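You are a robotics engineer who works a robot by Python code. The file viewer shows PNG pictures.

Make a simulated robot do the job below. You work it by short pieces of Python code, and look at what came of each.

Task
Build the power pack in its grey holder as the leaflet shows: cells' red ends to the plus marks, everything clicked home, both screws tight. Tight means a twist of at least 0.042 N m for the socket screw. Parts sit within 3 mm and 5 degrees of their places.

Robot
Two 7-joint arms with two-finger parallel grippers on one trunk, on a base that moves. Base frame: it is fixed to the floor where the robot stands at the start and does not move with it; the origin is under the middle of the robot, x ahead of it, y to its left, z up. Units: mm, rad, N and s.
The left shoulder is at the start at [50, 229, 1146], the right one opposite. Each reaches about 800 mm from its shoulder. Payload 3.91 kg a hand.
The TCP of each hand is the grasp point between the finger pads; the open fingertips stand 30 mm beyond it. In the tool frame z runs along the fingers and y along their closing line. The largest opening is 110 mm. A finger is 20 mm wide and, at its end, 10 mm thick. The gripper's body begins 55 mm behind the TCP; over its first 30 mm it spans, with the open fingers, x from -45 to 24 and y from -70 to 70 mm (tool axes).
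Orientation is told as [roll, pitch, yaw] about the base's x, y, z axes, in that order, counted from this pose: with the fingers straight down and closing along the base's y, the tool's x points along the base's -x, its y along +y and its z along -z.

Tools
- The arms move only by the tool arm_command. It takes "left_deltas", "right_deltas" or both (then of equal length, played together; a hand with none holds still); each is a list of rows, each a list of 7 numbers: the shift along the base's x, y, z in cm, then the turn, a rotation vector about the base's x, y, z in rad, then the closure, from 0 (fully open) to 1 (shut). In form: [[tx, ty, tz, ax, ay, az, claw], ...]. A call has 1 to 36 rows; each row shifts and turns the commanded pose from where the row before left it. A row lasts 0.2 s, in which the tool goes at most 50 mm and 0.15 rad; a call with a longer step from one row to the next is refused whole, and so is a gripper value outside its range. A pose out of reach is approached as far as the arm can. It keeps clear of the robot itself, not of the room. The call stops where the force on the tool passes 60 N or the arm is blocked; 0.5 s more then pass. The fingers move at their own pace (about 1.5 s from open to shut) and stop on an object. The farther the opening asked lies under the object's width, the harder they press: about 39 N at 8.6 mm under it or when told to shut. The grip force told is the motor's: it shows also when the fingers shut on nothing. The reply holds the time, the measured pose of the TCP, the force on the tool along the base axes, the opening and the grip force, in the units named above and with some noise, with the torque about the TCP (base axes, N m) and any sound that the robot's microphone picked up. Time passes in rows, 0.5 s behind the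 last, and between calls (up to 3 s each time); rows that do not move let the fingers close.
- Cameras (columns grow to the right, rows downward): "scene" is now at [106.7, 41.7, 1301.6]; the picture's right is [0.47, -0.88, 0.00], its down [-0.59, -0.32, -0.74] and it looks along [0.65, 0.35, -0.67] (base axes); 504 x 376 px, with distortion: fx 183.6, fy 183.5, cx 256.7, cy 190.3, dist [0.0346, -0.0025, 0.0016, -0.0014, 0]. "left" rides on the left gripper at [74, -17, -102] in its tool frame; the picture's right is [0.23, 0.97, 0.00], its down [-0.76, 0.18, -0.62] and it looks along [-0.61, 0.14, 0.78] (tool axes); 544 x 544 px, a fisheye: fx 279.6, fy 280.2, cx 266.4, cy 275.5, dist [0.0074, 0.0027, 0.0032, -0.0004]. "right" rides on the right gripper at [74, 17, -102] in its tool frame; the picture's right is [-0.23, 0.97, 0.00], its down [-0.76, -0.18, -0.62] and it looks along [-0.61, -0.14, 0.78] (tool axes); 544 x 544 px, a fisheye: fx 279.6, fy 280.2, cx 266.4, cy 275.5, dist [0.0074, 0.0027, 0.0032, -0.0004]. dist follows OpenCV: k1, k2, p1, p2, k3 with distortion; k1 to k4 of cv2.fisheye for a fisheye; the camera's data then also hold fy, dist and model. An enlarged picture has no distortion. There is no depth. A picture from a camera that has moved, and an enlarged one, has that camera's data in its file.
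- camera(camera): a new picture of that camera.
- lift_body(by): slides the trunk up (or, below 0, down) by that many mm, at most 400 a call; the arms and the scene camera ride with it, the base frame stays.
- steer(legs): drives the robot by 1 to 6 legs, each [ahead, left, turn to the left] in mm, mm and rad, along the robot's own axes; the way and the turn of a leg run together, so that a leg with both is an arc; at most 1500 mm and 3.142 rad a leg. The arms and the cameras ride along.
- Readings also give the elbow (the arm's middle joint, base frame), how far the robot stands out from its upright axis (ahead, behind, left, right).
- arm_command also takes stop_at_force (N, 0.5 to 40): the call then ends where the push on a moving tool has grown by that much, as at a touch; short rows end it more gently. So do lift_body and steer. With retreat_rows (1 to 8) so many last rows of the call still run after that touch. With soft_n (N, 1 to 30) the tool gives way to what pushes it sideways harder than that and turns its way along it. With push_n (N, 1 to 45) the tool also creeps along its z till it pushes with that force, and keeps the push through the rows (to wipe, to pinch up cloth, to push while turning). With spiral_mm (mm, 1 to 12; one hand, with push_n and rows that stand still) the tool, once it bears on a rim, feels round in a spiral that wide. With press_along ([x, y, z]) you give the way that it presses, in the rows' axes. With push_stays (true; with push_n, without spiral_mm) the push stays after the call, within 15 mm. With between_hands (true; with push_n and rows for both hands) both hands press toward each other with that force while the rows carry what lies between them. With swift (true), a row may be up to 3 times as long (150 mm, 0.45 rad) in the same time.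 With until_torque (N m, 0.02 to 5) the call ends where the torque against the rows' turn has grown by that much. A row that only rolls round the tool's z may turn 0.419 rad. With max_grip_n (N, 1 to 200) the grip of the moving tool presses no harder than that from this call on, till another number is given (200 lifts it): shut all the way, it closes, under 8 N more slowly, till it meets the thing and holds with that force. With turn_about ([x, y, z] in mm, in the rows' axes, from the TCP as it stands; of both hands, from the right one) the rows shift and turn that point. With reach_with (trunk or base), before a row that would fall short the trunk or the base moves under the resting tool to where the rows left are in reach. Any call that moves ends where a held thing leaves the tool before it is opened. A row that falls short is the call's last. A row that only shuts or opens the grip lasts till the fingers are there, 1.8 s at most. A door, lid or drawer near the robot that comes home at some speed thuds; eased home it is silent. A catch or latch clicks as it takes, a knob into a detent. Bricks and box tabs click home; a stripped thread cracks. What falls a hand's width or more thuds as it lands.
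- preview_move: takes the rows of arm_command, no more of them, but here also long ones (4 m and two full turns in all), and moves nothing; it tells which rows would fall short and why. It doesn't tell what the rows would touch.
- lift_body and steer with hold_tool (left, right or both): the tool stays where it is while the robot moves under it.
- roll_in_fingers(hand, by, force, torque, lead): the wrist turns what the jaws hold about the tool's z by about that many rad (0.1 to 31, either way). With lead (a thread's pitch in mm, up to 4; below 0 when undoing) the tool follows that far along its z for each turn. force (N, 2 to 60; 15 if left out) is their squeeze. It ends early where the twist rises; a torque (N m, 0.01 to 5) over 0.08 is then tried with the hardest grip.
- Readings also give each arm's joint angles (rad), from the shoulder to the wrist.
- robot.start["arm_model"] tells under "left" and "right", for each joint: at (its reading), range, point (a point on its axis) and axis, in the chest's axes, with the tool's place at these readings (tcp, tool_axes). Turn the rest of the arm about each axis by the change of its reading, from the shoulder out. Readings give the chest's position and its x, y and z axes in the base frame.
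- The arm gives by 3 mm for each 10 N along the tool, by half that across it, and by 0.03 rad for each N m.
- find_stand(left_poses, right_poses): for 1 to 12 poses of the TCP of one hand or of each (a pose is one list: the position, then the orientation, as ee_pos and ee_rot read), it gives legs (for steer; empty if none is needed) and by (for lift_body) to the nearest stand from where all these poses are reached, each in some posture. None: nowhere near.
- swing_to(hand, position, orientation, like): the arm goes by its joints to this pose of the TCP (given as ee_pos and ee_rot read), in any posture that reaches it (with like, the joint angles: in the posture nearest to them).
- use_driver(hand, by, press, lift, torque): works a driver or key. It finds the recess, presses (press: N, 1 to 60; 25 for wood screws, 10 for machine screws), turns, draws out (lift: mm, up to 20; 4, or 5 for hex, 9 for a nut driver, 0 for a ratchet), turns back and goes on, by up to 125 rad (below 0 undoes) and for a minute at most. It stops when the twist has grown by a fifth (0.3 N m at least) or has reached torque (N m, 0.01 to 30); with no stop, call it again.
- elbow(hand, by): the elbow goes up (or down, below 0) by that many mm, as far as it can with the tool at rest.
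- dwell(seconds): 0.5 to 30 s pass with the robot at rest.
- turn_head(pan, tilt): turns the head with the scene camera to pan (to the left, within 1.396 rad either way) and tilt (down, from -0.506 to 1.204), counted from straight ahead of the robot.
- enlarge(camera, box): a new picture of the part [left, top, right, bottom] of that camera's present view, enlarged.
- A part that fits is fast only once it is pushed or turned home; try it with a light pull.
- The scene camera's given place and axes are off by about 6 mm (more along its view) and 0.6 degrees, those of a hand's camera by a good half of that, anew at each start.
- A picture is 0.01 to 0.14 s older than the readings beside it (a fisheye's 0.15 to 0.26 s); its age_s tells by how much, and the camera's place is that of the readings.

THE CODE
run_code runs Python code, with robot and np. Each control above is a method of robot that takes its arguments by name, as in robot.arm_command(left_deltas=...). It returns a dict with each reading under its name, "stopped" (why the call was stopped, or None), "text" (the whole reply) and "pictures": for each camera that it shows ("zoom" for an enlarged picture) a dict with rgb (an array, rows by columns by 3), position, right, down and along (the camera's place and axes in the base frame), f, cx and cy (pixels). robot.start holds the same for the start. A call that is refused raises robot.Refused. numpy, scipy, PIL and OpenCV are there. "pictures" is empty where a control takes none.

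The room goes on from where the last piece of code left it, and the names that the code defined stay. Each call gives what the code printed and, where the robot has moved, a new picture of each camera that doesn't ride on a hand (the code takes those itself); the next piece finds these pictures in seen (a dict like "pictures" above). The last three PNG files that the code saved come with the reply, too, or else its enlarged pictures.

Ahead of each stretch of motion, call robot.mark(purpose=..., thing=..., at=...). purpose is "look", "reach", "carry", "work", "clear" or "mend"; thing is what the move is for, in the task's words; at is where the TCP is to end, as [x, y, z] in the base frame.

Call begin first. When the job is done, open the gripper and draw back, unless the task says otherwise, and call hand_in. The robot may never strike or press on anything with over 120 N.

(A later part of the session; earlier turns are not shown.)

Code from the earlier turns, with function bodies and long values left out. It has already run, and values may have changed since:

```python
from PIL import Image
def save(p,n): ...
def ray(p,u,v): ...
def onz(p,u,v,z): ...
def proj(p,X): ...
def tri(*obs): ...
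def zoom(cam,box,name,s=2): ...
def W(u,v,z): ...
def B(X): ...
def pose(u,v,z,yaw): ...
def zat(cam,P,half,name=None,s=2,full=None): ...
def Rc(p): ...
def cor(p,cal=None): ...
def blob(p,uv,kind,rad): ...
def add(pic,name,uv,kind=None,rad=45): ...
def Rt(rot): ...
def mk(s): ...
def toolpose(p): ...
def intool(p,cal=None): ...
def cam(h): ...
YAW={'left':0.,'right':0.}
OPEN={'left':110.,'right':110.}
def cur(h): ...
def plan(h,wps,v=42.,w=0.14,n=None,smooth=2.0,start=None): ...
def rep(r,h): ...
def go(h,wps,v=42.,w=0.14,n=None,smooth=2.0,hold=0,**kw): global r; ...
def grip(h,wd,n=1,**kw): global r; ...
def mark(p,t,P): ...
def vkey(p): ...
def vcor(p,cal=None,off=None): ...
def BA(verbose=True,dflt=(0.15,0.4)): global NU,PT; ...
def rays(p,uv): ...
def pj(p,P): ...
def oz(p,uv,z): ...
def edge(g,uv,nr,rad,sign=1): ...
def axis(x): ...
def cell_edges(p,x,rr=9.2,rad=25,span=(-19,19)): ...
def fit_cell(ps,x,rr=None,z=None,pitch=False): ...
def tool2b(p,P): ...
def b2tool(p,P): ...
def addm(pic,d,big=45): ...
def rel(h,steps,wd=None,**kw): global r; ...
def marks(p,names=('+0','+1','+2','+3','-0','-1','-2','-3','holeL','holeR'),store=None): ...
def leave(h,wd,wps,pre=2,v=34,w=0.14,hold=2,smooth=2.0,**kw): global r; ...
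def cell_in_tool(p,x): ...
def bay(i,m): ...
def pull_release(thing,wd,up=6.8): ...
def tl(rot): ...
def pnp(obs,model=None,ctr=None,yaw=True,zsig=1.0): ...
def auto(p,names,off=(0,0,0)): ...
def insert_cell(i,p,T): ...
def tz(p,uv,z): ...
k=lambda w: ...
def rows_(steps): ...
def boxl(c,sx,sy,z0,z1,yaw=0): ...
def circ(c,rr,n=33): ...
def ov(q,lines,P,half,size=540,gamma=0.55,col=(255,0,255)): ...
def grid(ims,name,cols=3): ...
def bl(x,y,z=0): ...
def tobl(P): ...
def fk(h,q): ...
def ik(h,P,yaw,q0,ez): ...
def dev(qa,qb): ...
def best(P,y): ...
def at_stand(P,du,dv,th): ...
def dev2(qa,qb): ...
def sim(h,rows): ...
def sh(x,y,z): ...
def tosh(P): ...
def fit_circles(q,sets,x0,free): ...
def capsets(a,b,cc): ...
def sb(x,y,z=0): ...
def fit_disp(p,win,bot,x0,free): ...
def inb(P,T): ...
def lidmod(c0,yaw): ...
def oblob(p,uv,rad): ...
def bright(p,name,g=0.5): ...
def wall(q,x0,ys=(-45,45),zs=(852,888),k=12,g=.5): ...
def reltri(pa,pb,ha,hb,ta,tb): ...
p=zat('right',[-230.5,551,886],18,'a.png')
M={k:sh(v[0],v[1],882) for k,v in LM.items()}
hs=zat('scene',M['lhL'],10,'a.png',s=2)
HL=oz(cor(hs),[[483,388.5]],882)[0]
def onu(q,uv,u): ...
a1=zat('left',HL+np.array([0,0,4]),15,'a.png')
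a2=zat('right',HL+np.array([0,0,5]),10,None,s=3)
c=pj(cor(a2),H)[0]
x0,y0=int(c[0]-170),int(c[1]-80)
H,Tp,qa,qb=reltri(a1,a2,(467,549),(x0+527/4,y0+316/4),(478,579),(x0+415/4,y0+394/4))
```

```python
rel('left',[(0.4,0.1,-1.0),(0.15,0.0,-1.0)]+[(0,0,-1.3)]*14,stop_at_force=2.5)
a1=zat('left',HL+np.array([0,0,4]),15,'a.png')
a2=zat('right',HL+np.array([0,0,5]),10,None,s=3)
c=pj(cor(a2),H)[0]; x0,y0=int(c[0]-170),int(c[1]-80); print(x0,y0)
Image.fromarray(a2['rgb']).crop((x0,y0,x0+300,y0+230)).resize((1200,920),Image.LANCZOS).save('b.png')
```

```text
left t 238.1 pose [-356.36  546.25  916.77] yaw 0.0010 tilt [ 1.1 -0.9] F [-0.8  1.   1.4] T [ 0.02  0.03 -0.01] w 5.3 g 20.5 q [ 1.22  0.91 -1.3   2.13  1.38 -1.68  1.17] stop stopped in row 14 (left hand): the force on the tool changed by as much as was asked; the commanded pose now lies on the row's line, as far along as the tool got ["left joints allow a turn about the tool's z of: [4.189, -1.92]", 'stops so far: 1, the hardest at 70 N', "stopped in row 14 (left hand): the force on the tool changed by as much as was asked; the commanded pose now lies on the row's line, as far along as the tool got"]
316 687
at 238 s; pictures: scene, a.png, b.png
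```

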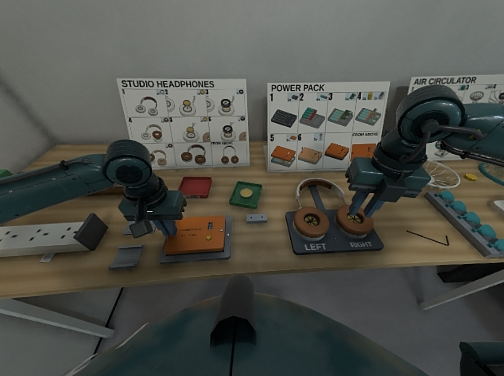

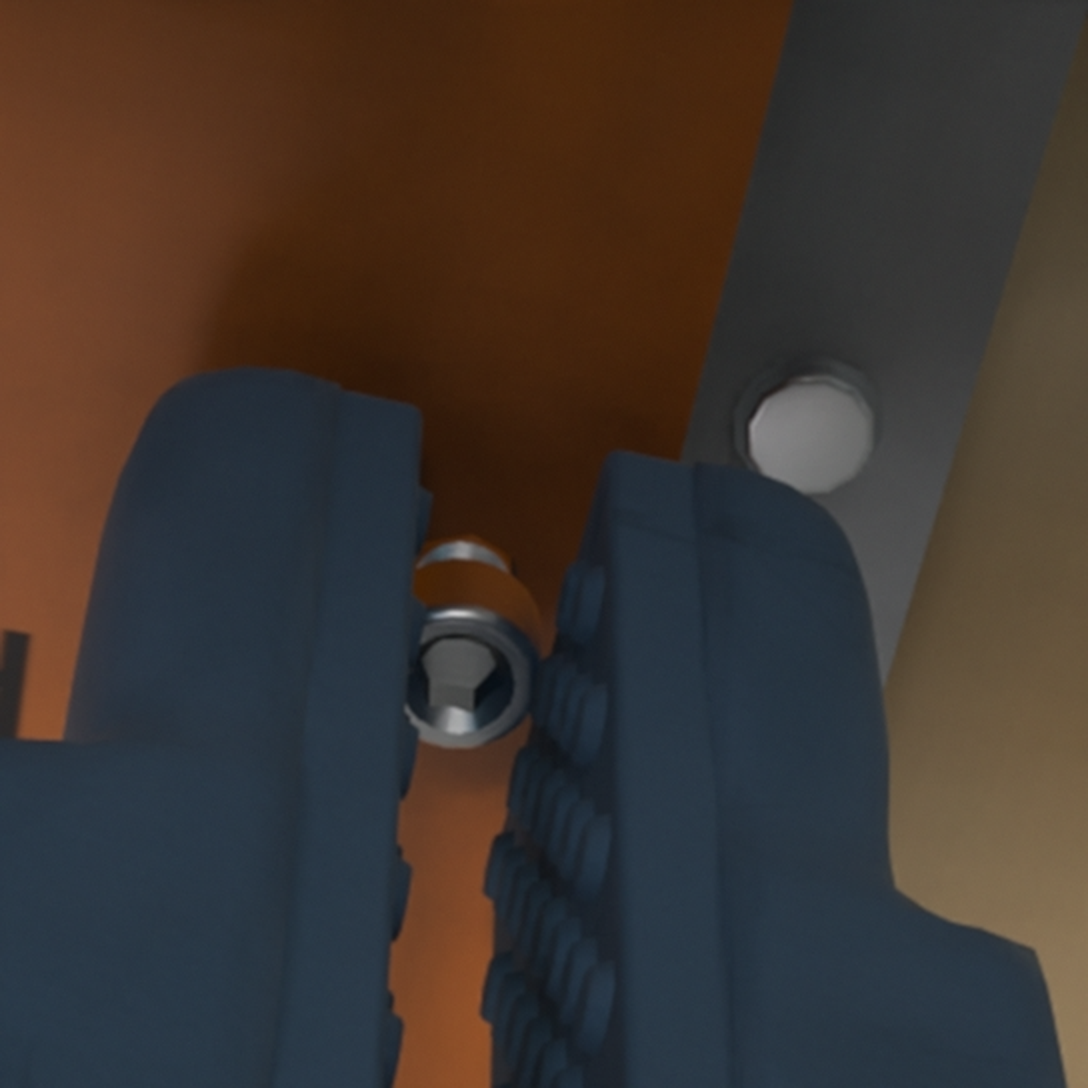

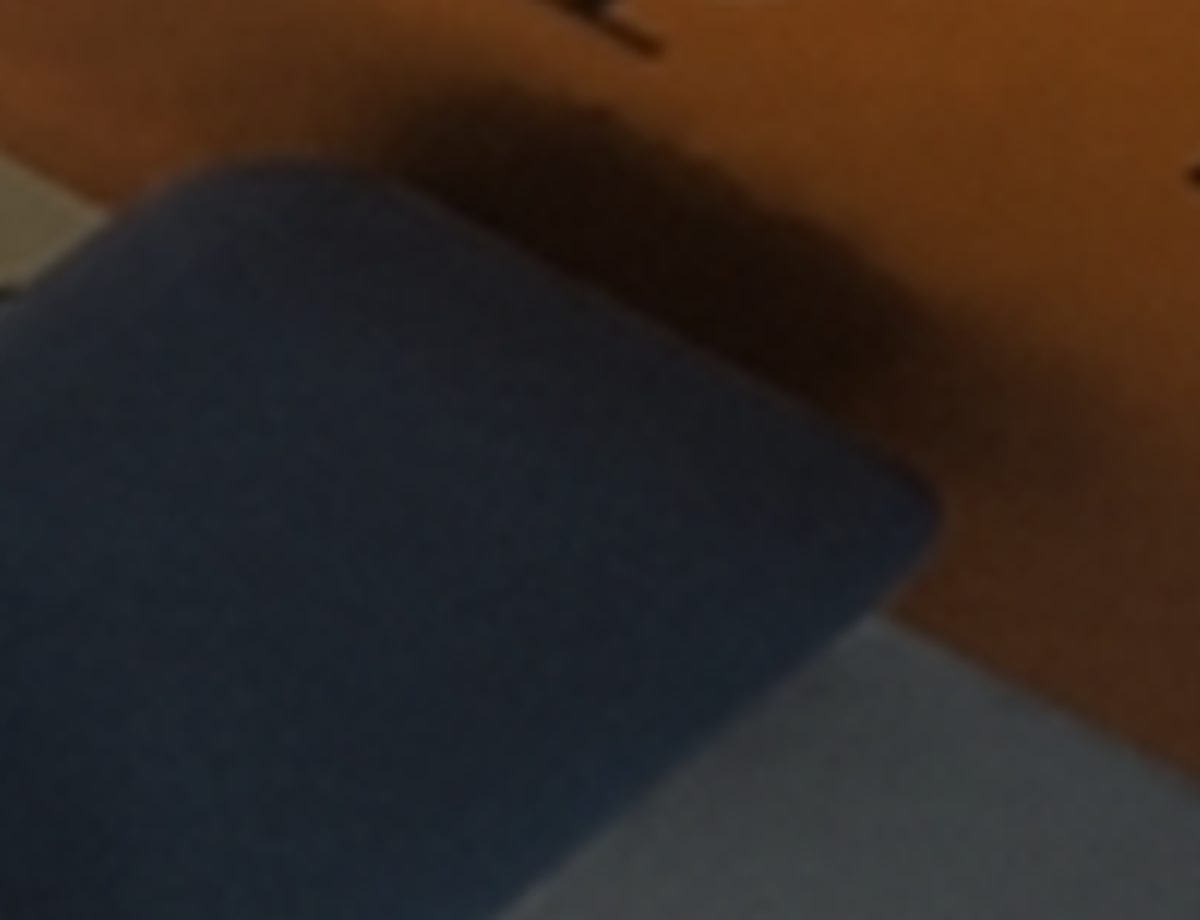

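```python
mark('work','second screw',[-355.8,545.5,913.3])
r=robot.roll_in_fingers(hand='left',by=31,force=15,torque=0.07,lead=0.65)
print('\n'.join(l for l in r['text'].split('\n') if not l.startswith('right_')))
print(cur('left'))
a1=zat('left',HL+np.array([0,0,4]),15,'a.png')
a2=zat('right',HL+np.array([0,0,5]),10,'b.png',s=2)
a3=zat('scene',HL+np.array([0,0,5]),10,'c.png',s=2)
```

```text
time_s: 295.7
left_ee_pos: [365.8, 539.1, 916.3]
left_ee_rot: [0.001, -0.002, 2.81]
left_ft_force: [-0.3, 0.8, 0.1]
left_mean force: [-0.28, -0.02, -0.58]
left_wrist_torque: [-0.01, -0.02, 0.0]
left_grip_width: 13.1
left_grasp_force: 0.0
left_joint angles: [1.107, 0.885, -1.171, 2.121, 1.34, -1.747, -2.719]
left_elbow: [139.2, 726.9, 1058.4]
trunk travel left (down, up): [-366.0, 137.0]
robot x, y, heading: [96.3, 213.8, 0.401]
stands out: [470.0, 295.0, 524.0, 563.0]
chest position: [95.0, 212.7, 1144.8]
chest axes: [[0.9191, 0.394, 0.0], [-0.394, 0.9191, 0.0], [0.0, 0.0, 1.0]]
head pan, tilt: [-0.052, 0.798]
stops so far: 1, the hardest at 70 N
fingers rolled: 28.972
strokes: 10
[-355.303  545.158  915.454    2.413    0.      -0.002   -0.   ]
at 296 s; pictures: scene, a.png, b.png, c.png
```

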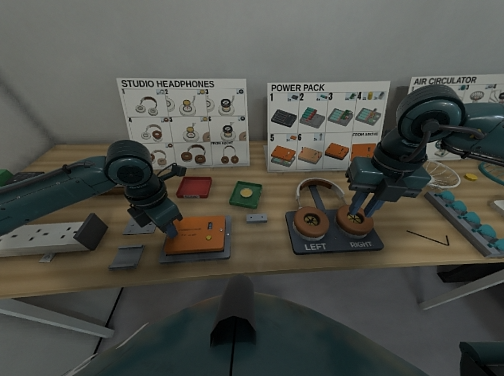

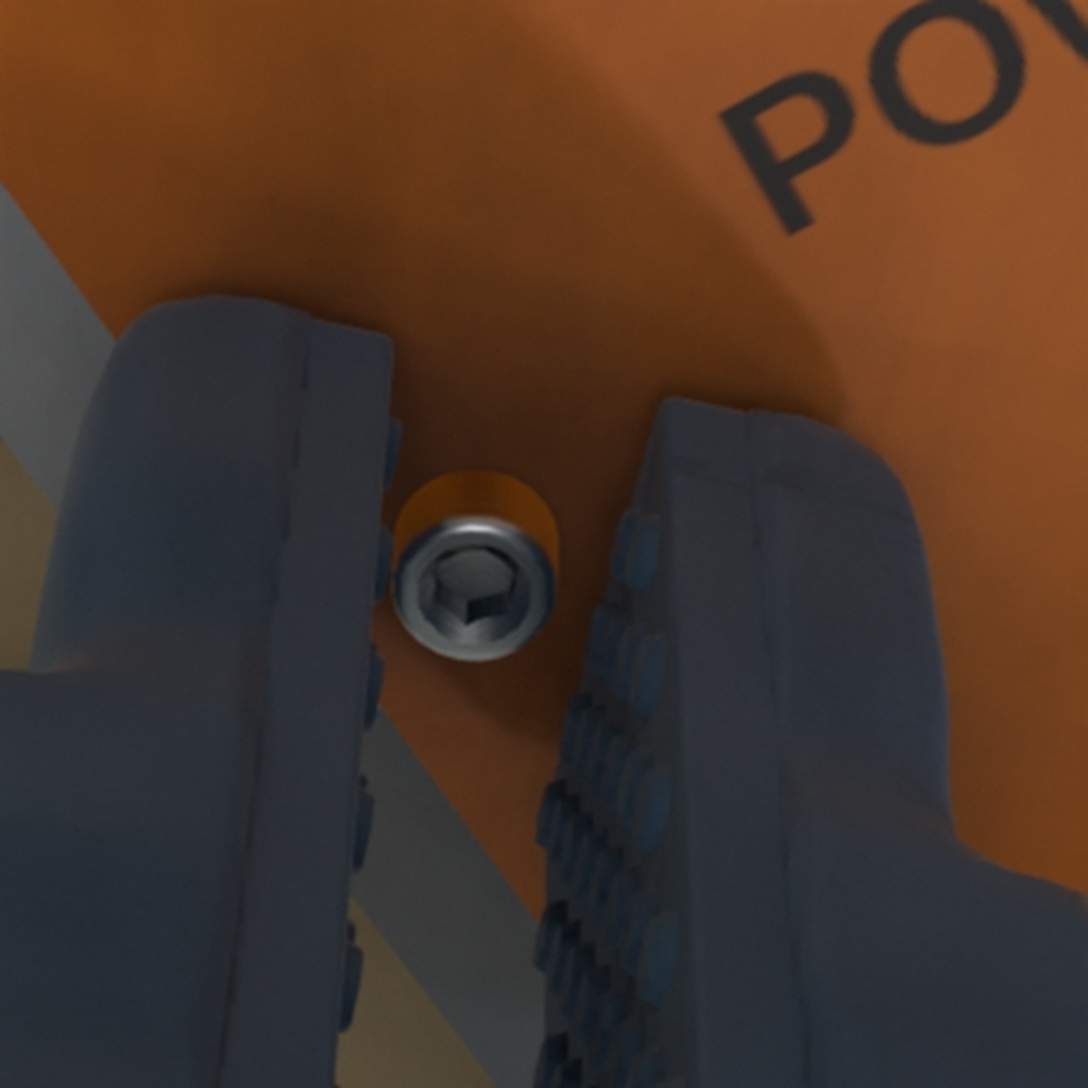

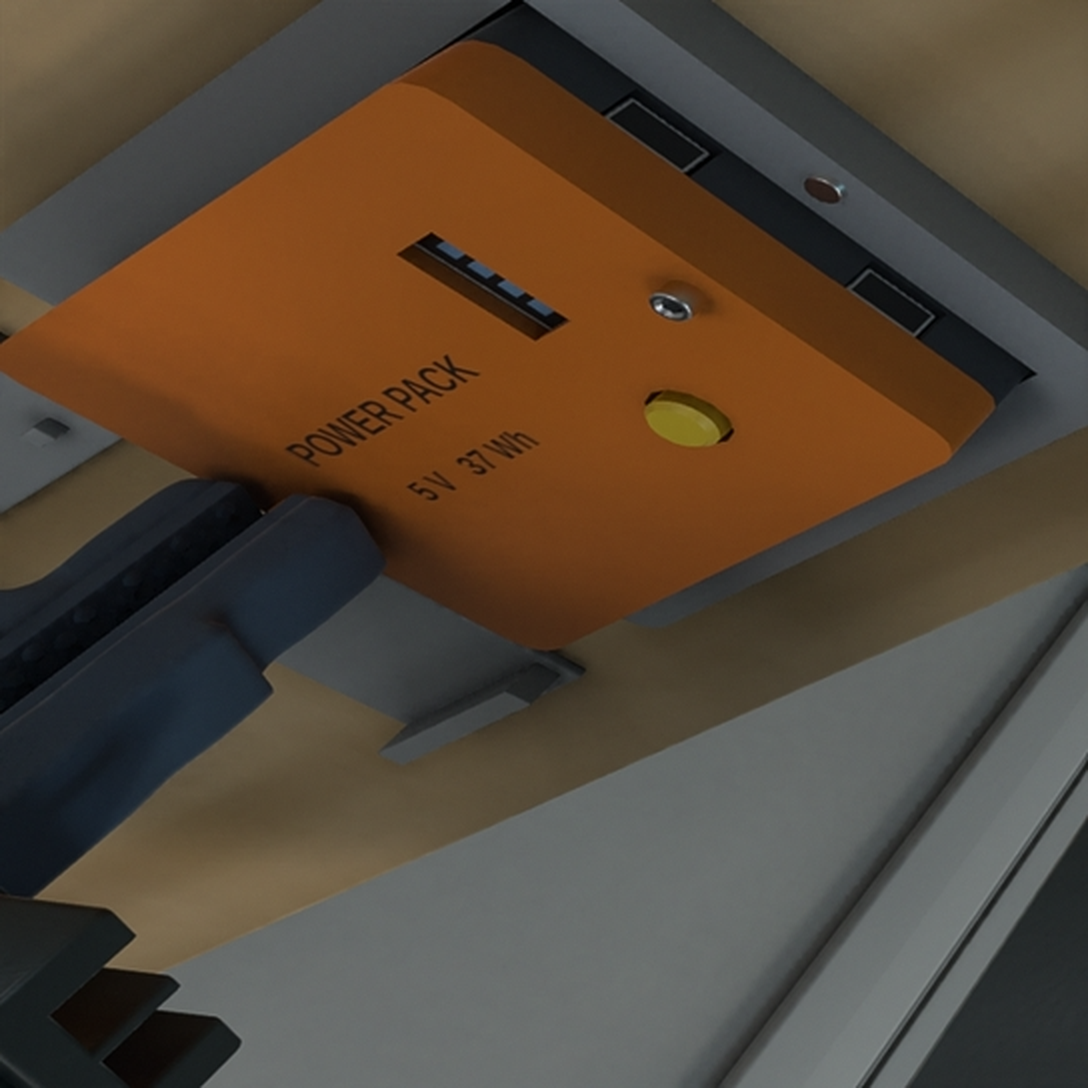

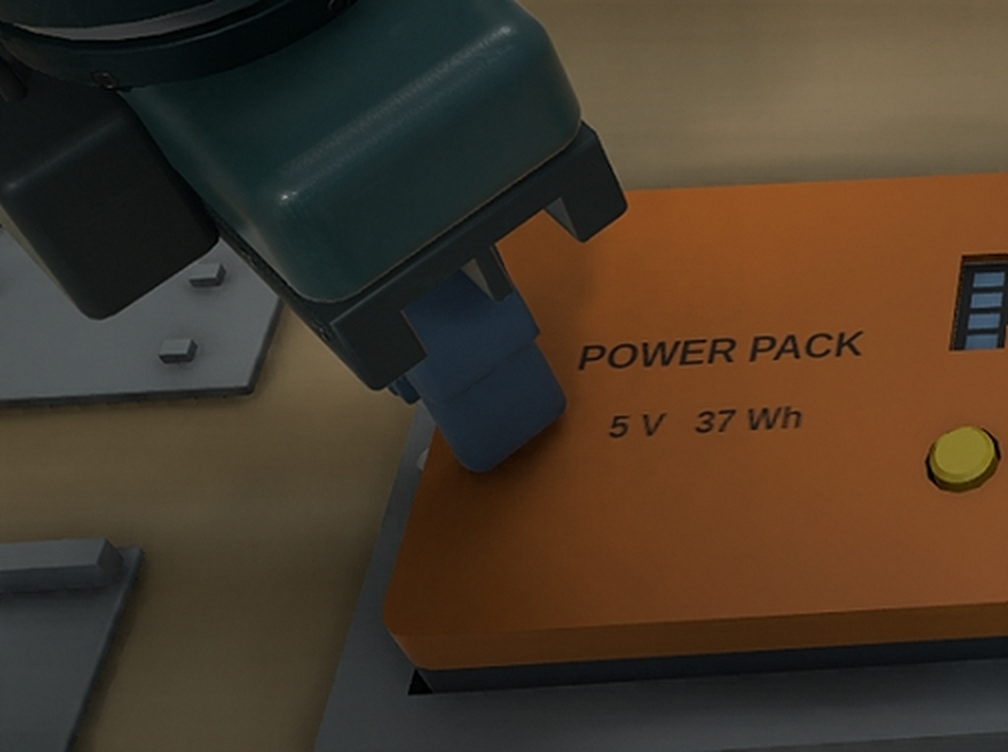

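```python
YAW['left']=2.413-2*np.pi; OPEN['left']=13.1
for z in (26,27,28,29,30): print(z,tz(a1,[[474,588]],z).round(2), np.linalg.norm(np.diff(tz(a1,[[393,588],[555,588]],z),axis=0)).round(3))
print(tz(a1,[[392,336],[664,398]],30).round(2))
# lid plane in the tool frame from the letter P and the lid's edge
hq=cor(hs)
Pfoot=oz(hq,[[581,358]],882)[0]-HL; print(Pfoot)
for z in (31,32,33,34,35):
    f=tool2b(a1,tz(a1,[[802,229]],z)[0])[0]; e=tool2b(a1,tz(a1,[[0,183],[535,918]],z))
    t=tool2b(a1,np.array([0,0,z]))[0]; d=e[1]-e[0]; n=np.array([d[1],-d[0]]);n/=np.linalg.norm(n)
    print(z,(f-t).round(2),'edge dist',((e[0]-t)[:2]@n).round(2))
print([cur('left')[:3].round(2) for i in range(3)])
```

```text
26 [[ 2.09 -0.41 26.  ]] 6.281
27 [[ 1.52 -0.3  27.  ]] 6.332
28 [[ 0.94 -0.19 28.  ]] 6.384
29 [[ 0.37 -0.08 29.  ]] 6.436
30 [[-0.2   0.03 30.  ]] 6.488
[[ 9.82 -5.4  30.  ]
 [ 9.68  5.34 30.  ]]
[17.241  6.399  0.   ]
31 [18.01  6.97 -0.02] edge dist 6.67
32 [17.85  6.53 -0.01] edge dist 7.04
33 [17.7   6.09 -0.01] edge dist 7.41
34 [17.54  5.66 -0.01] edge dist 7.78
35 [17.39  5.22 -0.01] edge dist 8.14
[array([-355.3 ,  545.16,  915.45]), array([-355.3 ,  545.16,  915.45]), array([-355.3 ,  545.16,  915.45])]
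at 296 s; pictures: none, as the robot has not moved
```

```python
mark('work','second screw',[-355.3,545.2,913.6])
rel('left',[(0,0,-1.7)])
r=robot.roll_in_fingers(hand='left',by=12,force=15,torque=0.07,lead=0.4)
print('\n'.join(l for l in r['text'].split('\n') if not l.startswith('right_')))
print(cur('left'))
a1=zat('left',HL+np.array([0,0,4]),15,'a.png')
a2=zat('right',HL+np.array([0,0,5]),10,'b.png',s=2)
a3=zat('scene',HL+np.array([0,0,5]),10,'c.png',s=2)
```

```text
left t 296.3 pose [-355.31  544.73  914.29] yaw -3.8679 tilt [-3.8  3.7] F [-0.2 -1.1  0.4] T [-0.   -0.01  0.  ] w 13.1 g 0.1 q [ 1.1   0.88 -1.17  2.12  1.34 -1.74 -2.72] stop None ["left joints allow a turn about the tool's z of: [0.175, -5.76]", 'stops so far: 1, the hardest at 70 N']
time_s: 321.7
left_ee_pos: [366.5, 538.2, 914.0]
left_ee_rot: [0.003, -0.003, -0.616]
left_ft_force: [0.1, -0.6, 0.2]
left_mean force: [-0.13, 0.25, 0.0]
left_wrist_torque: [-0.03, -0.02, -0.03]
left_grip_width: 11.9
left_grasp_force: 0.1
left_joint angles: [0.888, 0.806, -0.916, 2.124, 1.23, -1.897, 0.086]
left_elbow: [132.6, 709.8, 1013.2]
trunk travel left (down, up): [-365.0, 138.0]
robot x, y, heading: [96.3, 213.8, 0.401]
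stands out: [454.0, 295.0, 512.0, 563.0]
chest position: [95.0, 212.7, 1144.7]
chest axes: [[0.9191, 0.3941, 0.0], [-0.3941, 0.9191, 0.0], [0.0, 0.0, 1.0]]
head pan, tilt: [-0.052, 0.798]
stops so far: 1, the hardest at 70 N
fingers rolled: 4.485
strokes: 5
stopped: the twist at the wrist rose to the torque asked for
[-355.993  544.764  912.105   -1.013   13.1      0.003   -0.003]
at 322 s; pictures: scene, a.png, b.png, c.png
```

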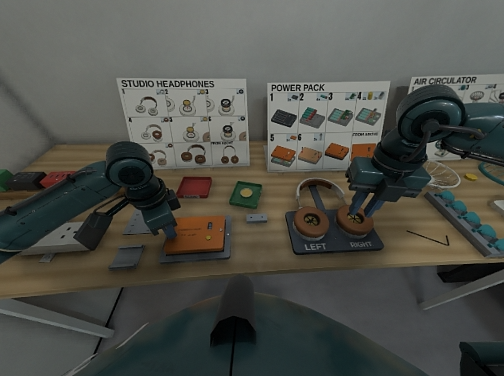

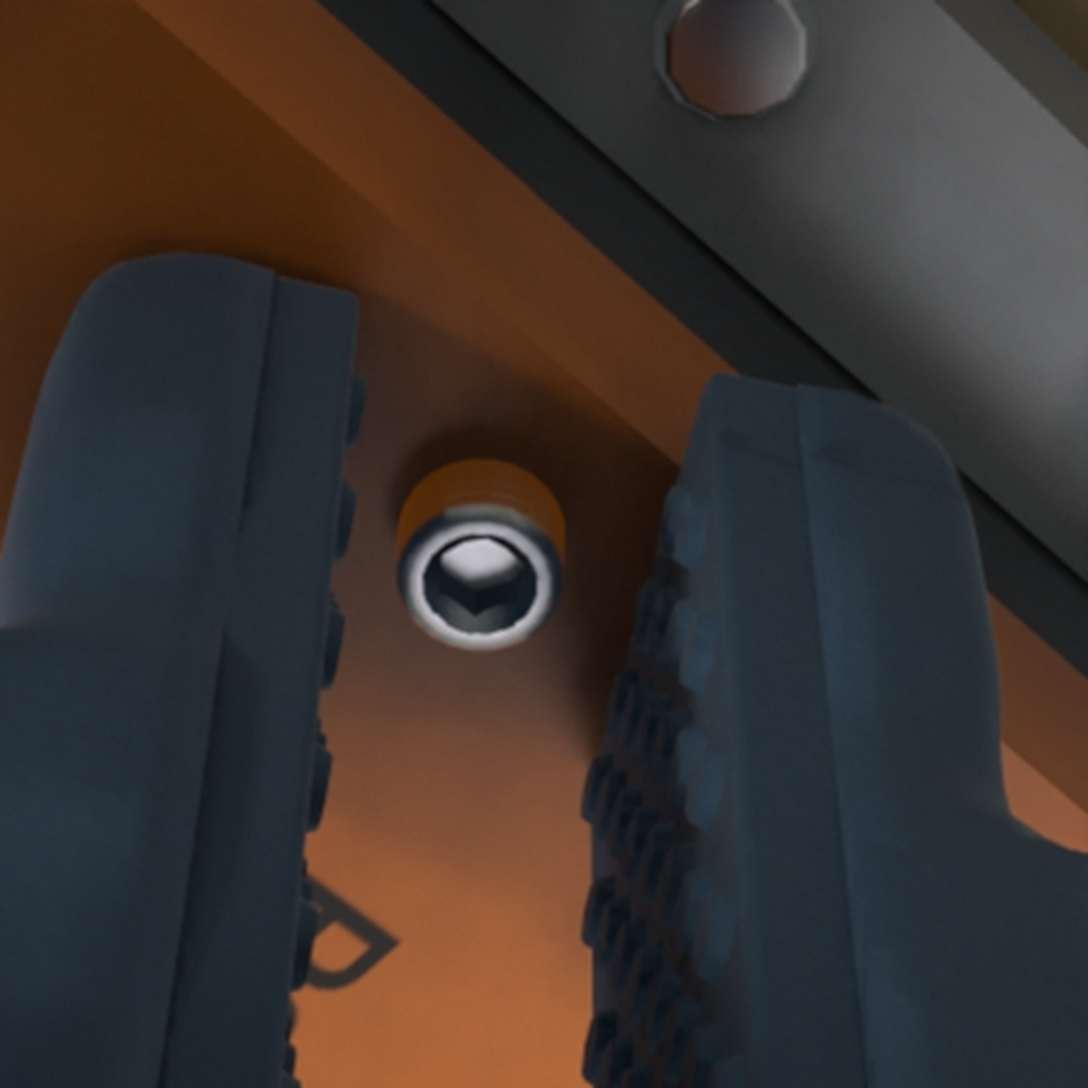

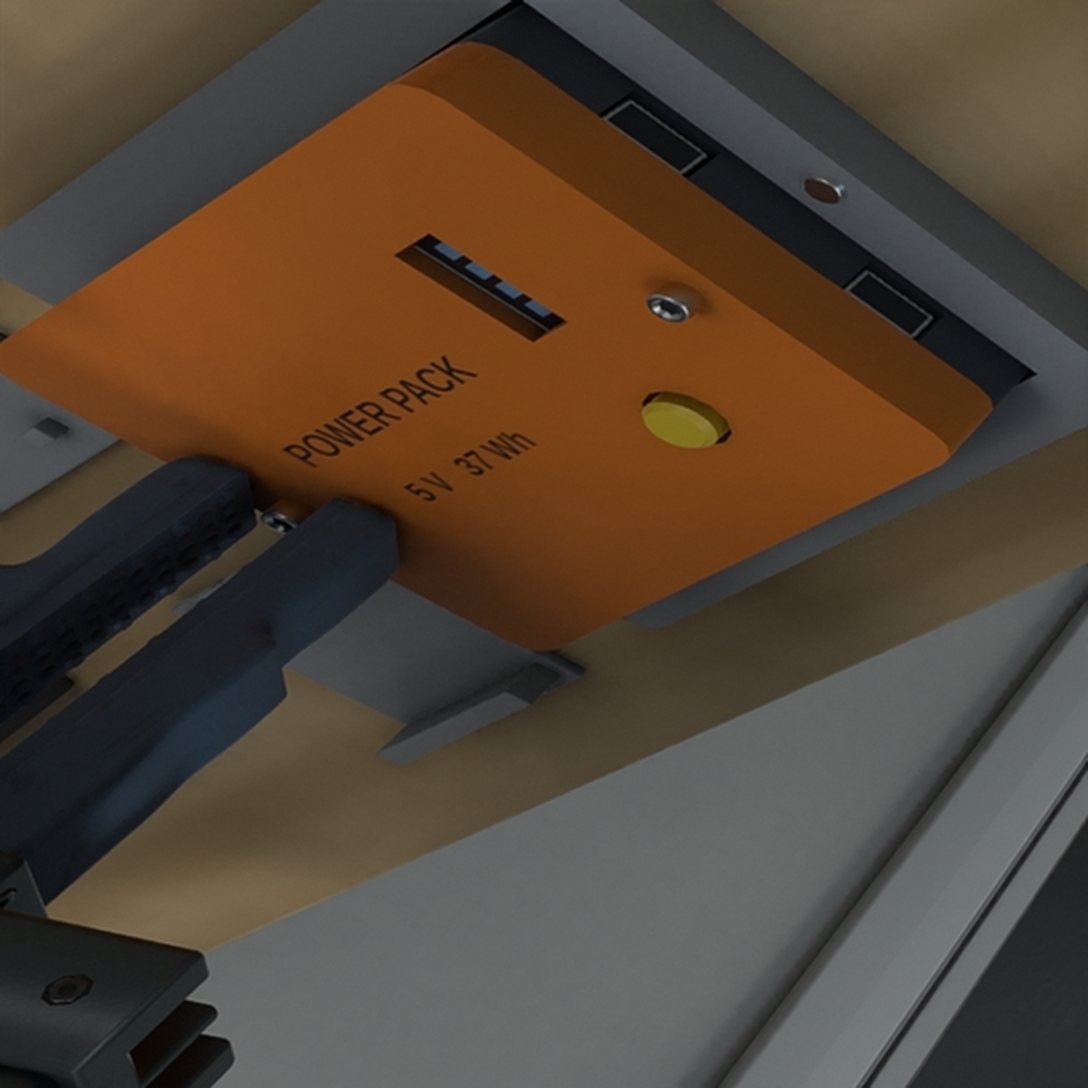

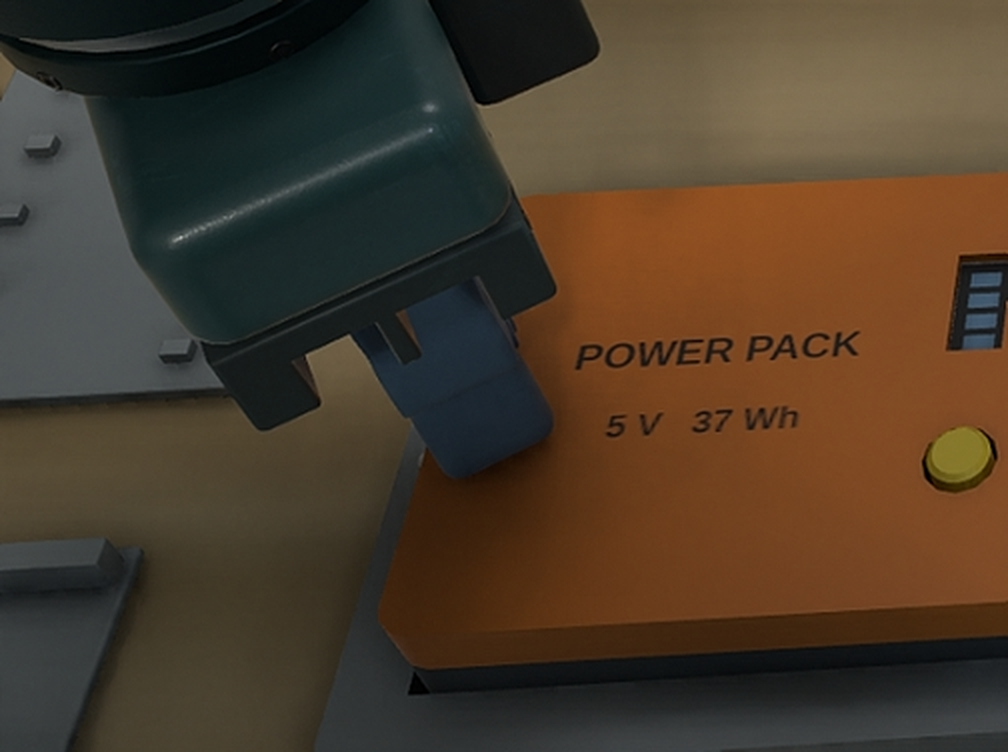

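```python
YAW['left']=-1.013; OPEN['left']=12
for z in (26,27,28,29): print(z,tz(a1,[[480,579]],z).round(2))
for z in (30,31,32,33):
    e=tool2b(a1,tz(a1,[[136,0],[678,463]],z)); t=tool2b(a1,np.array([0,0,z]))[0]; d=e[1]-e[0]; n=np.array([d[1],-d[0]]);n/=np.linalg.norm(n)
    print(z,'edge dist',((e[0]-t)[:2]@n).round(2))
x,T=pnp([(a2,'w0',(533,341)),(a2,'w3',(567,322)),(a2,'w2',(429,234)),(a2,'w1',(394,255))],model=M,yaw=False)
for h in (3,3.5,4,4.5,5): print(h,pj(cor(a2),T(M['lhL']+np.array([0,0,h]))).round(1),pj(cor(a2),T(M['lhR']+np.array([0,0,h]))).round(1))
Image.fromarray(a2['rgb']).crop((180,420,420,600)).resize((1200,900),Image.LANCZOS).point(lambda v:min(255,int(255*(v/255)**0.6))).save('a.png')
```

```text
26 [[ 1.05 -0.23 26.  ]]
27 [[ 0.46 -0.12 27.  ]]
28 [[-0.12 -0.01 28.  ]]
29 [[-0.7  0.1 29. ]]
30 edge dist -8.18
31 edge dist -7.8
32 edge dist -7.43
33 edge dist -7.05
pnp [ 1.47  1.2   2.25 -0.  ] +- [2.7  0.24 1.59 0.1 ] {'w0': [-0.5, -0.2], 'w3': [-0.7, -0.8], 'w2': [0.2, 0.2], 'w1': [1.3, 0.6]}
3 [[287.6 522.9]] [[670.1 305.4]]
3.5 [[285.1 524.9]] [[667.8 307.2]]
4 [[282.6 526.8]] [[665.5 309.1]]
4.5 [[280.1 528.7]] [[663.2 311. ]]
5 [[277.6 530.6]] [[661.  312.8]]
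at 322 s; pictures: a.png
```

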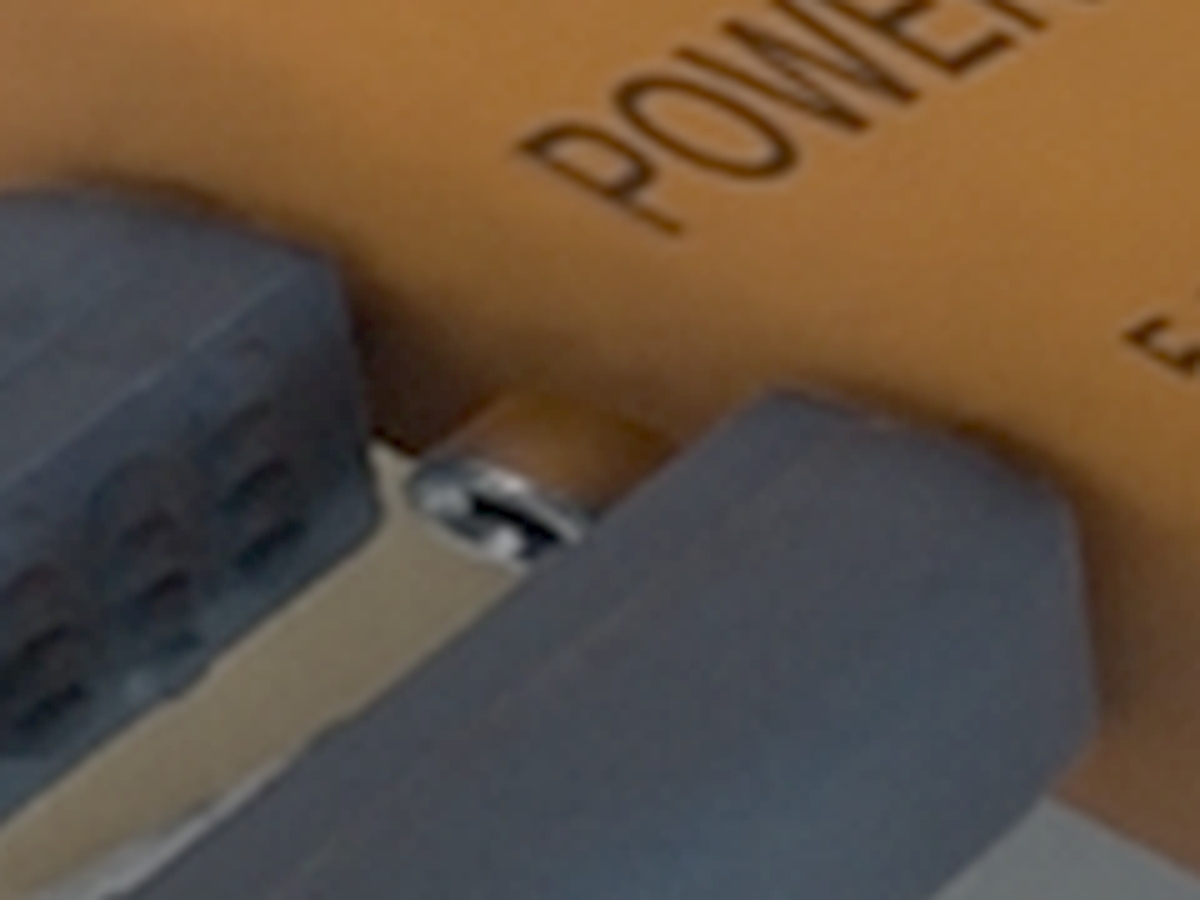

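```python
c=cur('left')
wps=[[c[0],c[1],960,c[3],22],[-410,550,1030,c[3],22]]
rows,_=plan('left',wps,v=36)
pv=robot.preview_move(left_deltas=rows)['text']; print(pv)
if 'every row' in pv:
    mark('clear','second screw',wps[-1])
    go('left',wps,v=36)
f1=zat('left',[-293,548,875],75,'a.png')
f2=zat('right',[-293,548,875],55,'b.png')
f3=zat('scene',[-293,548,875],70,'c.png',s=3)
```

```text
every row is in reach
left t 323.4 pose [-410.19  549.72 1029.65] yaw -1.0137 tilt [ 2.2 -2.4] F [0.7 0.6 0.2] T [ 0.03 -0.01  0.06] w 21.4 g 0.1 q [ 1.44  1.04 -1.16  2.09  1.66 -1.86  0.03] stop None ["left joints allow a turn about the tool's z of: [2.967, -2.967]", 'stops so far: 1, the hardest at 70 N']
at 323 s; pictures: scene, a.png, b.png, c.png
```

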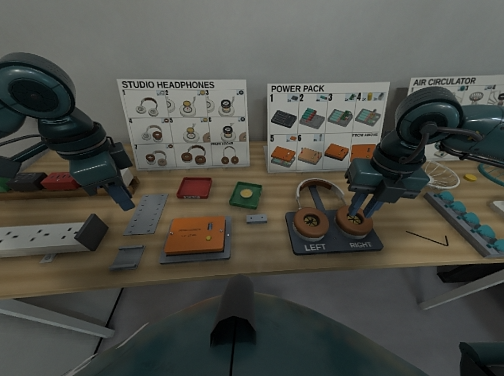

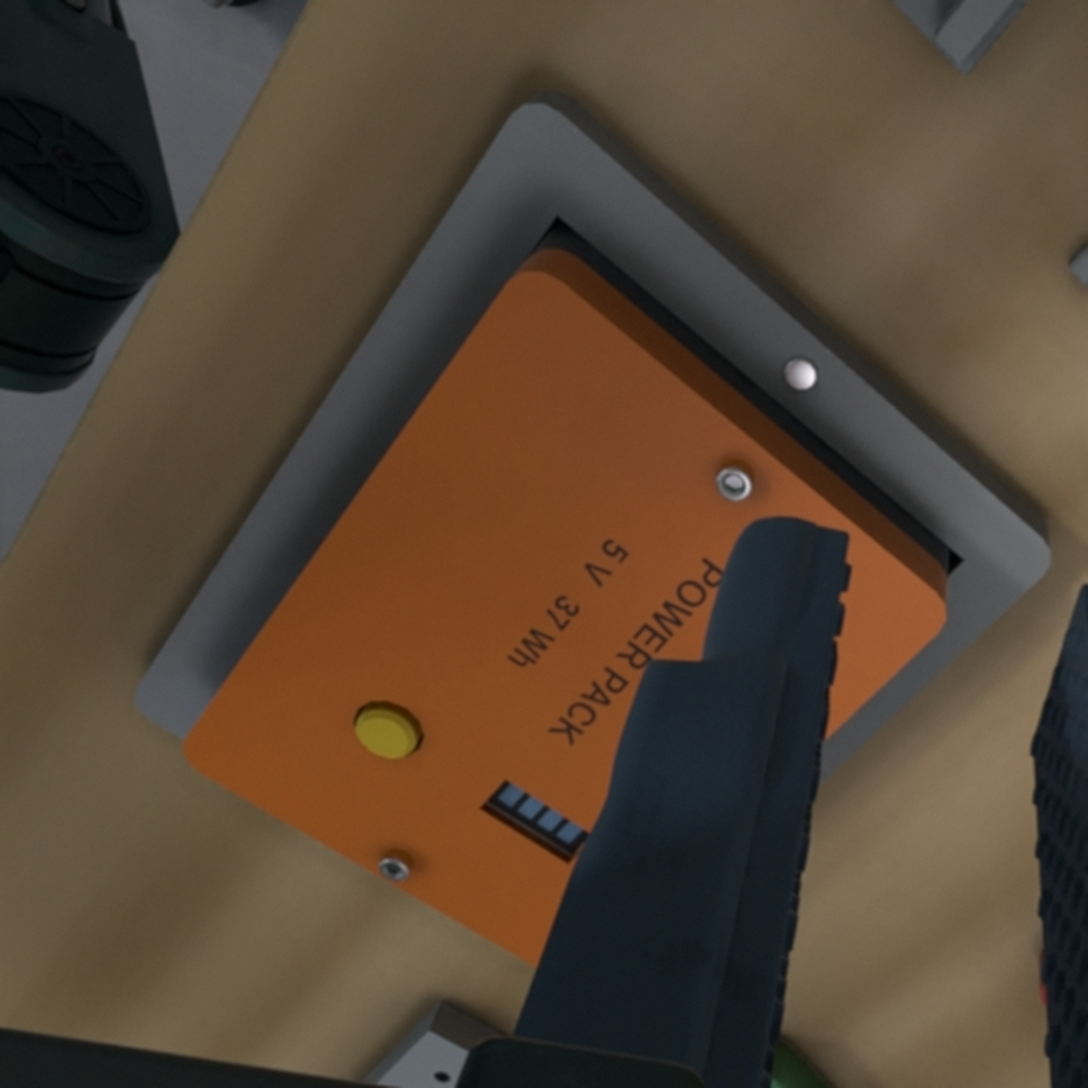

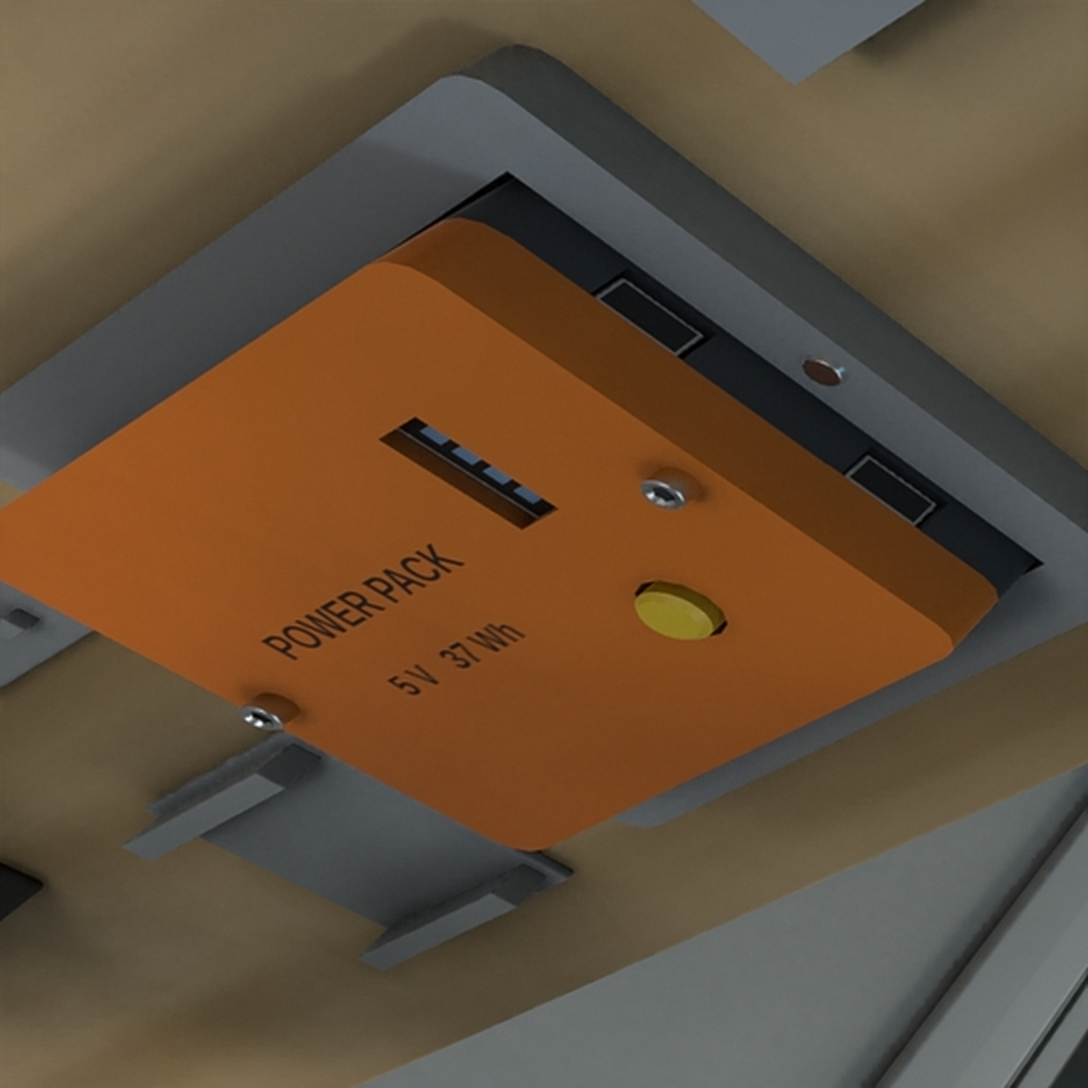

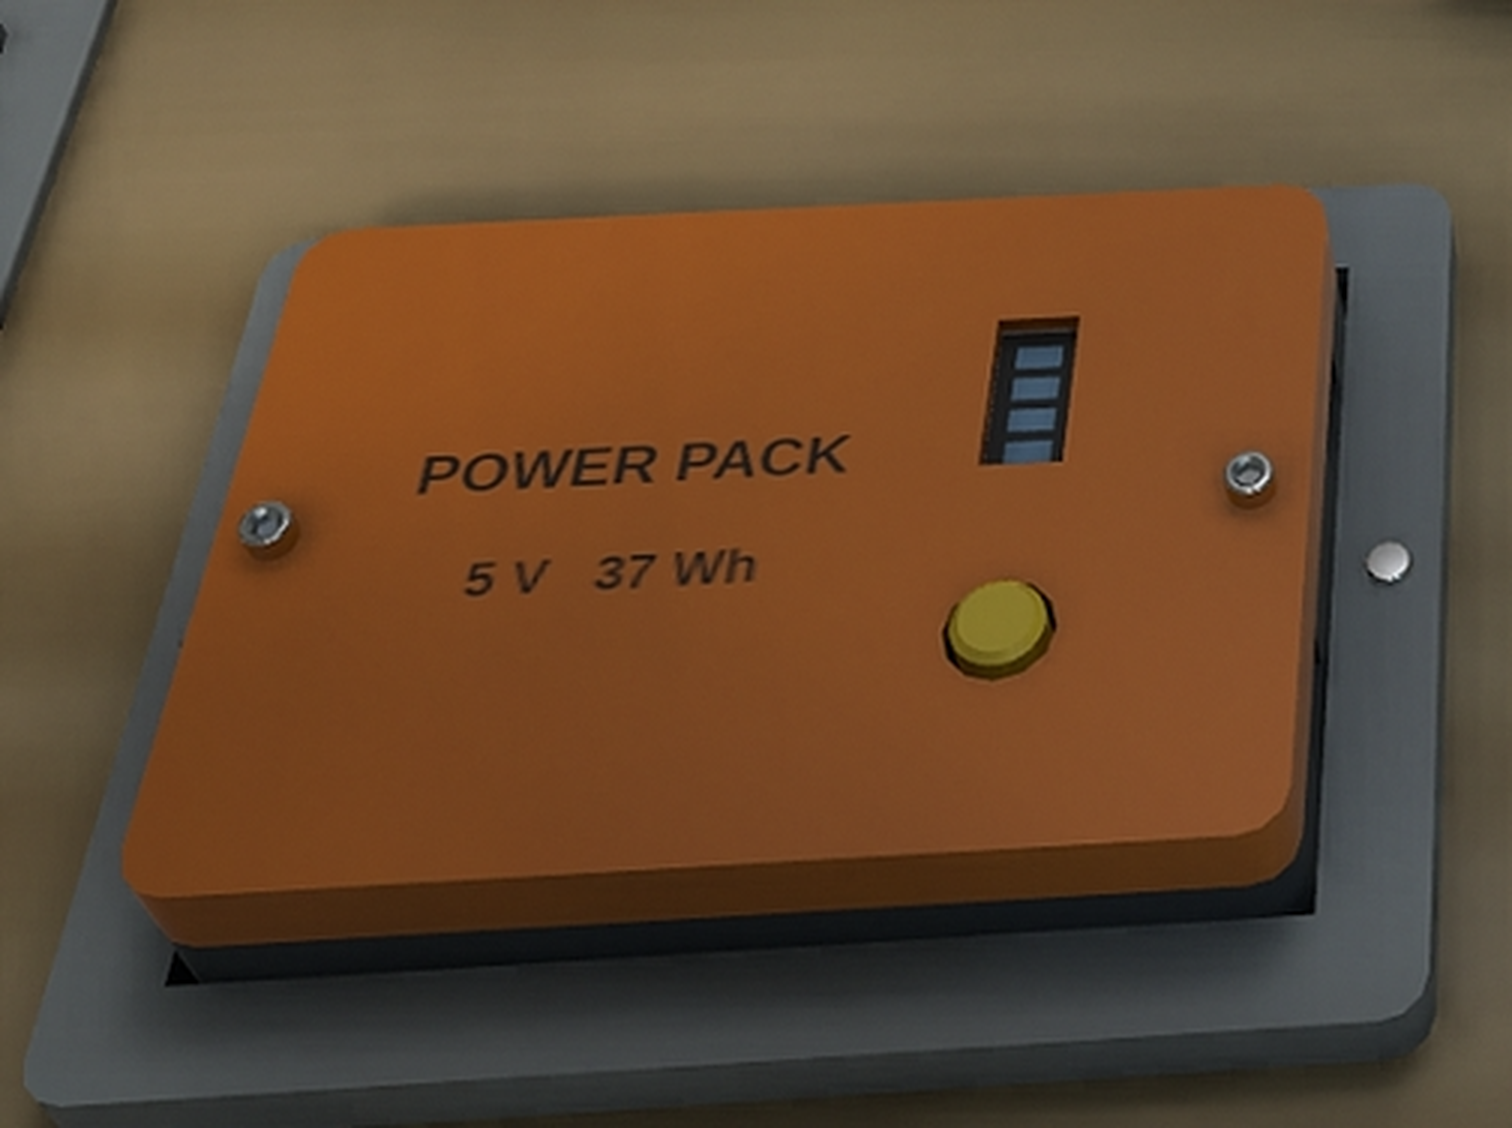

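```python
_=zoom('scene',[262,78,392,175],'a.png',3)
_=zoom('scene',[0,140,280,349],'b.png',3)
_=zoom('scene',[260,140,504,322],'c.png',2)
```

```text
at 323 s; pictures: a.png, b.png, c.png
```

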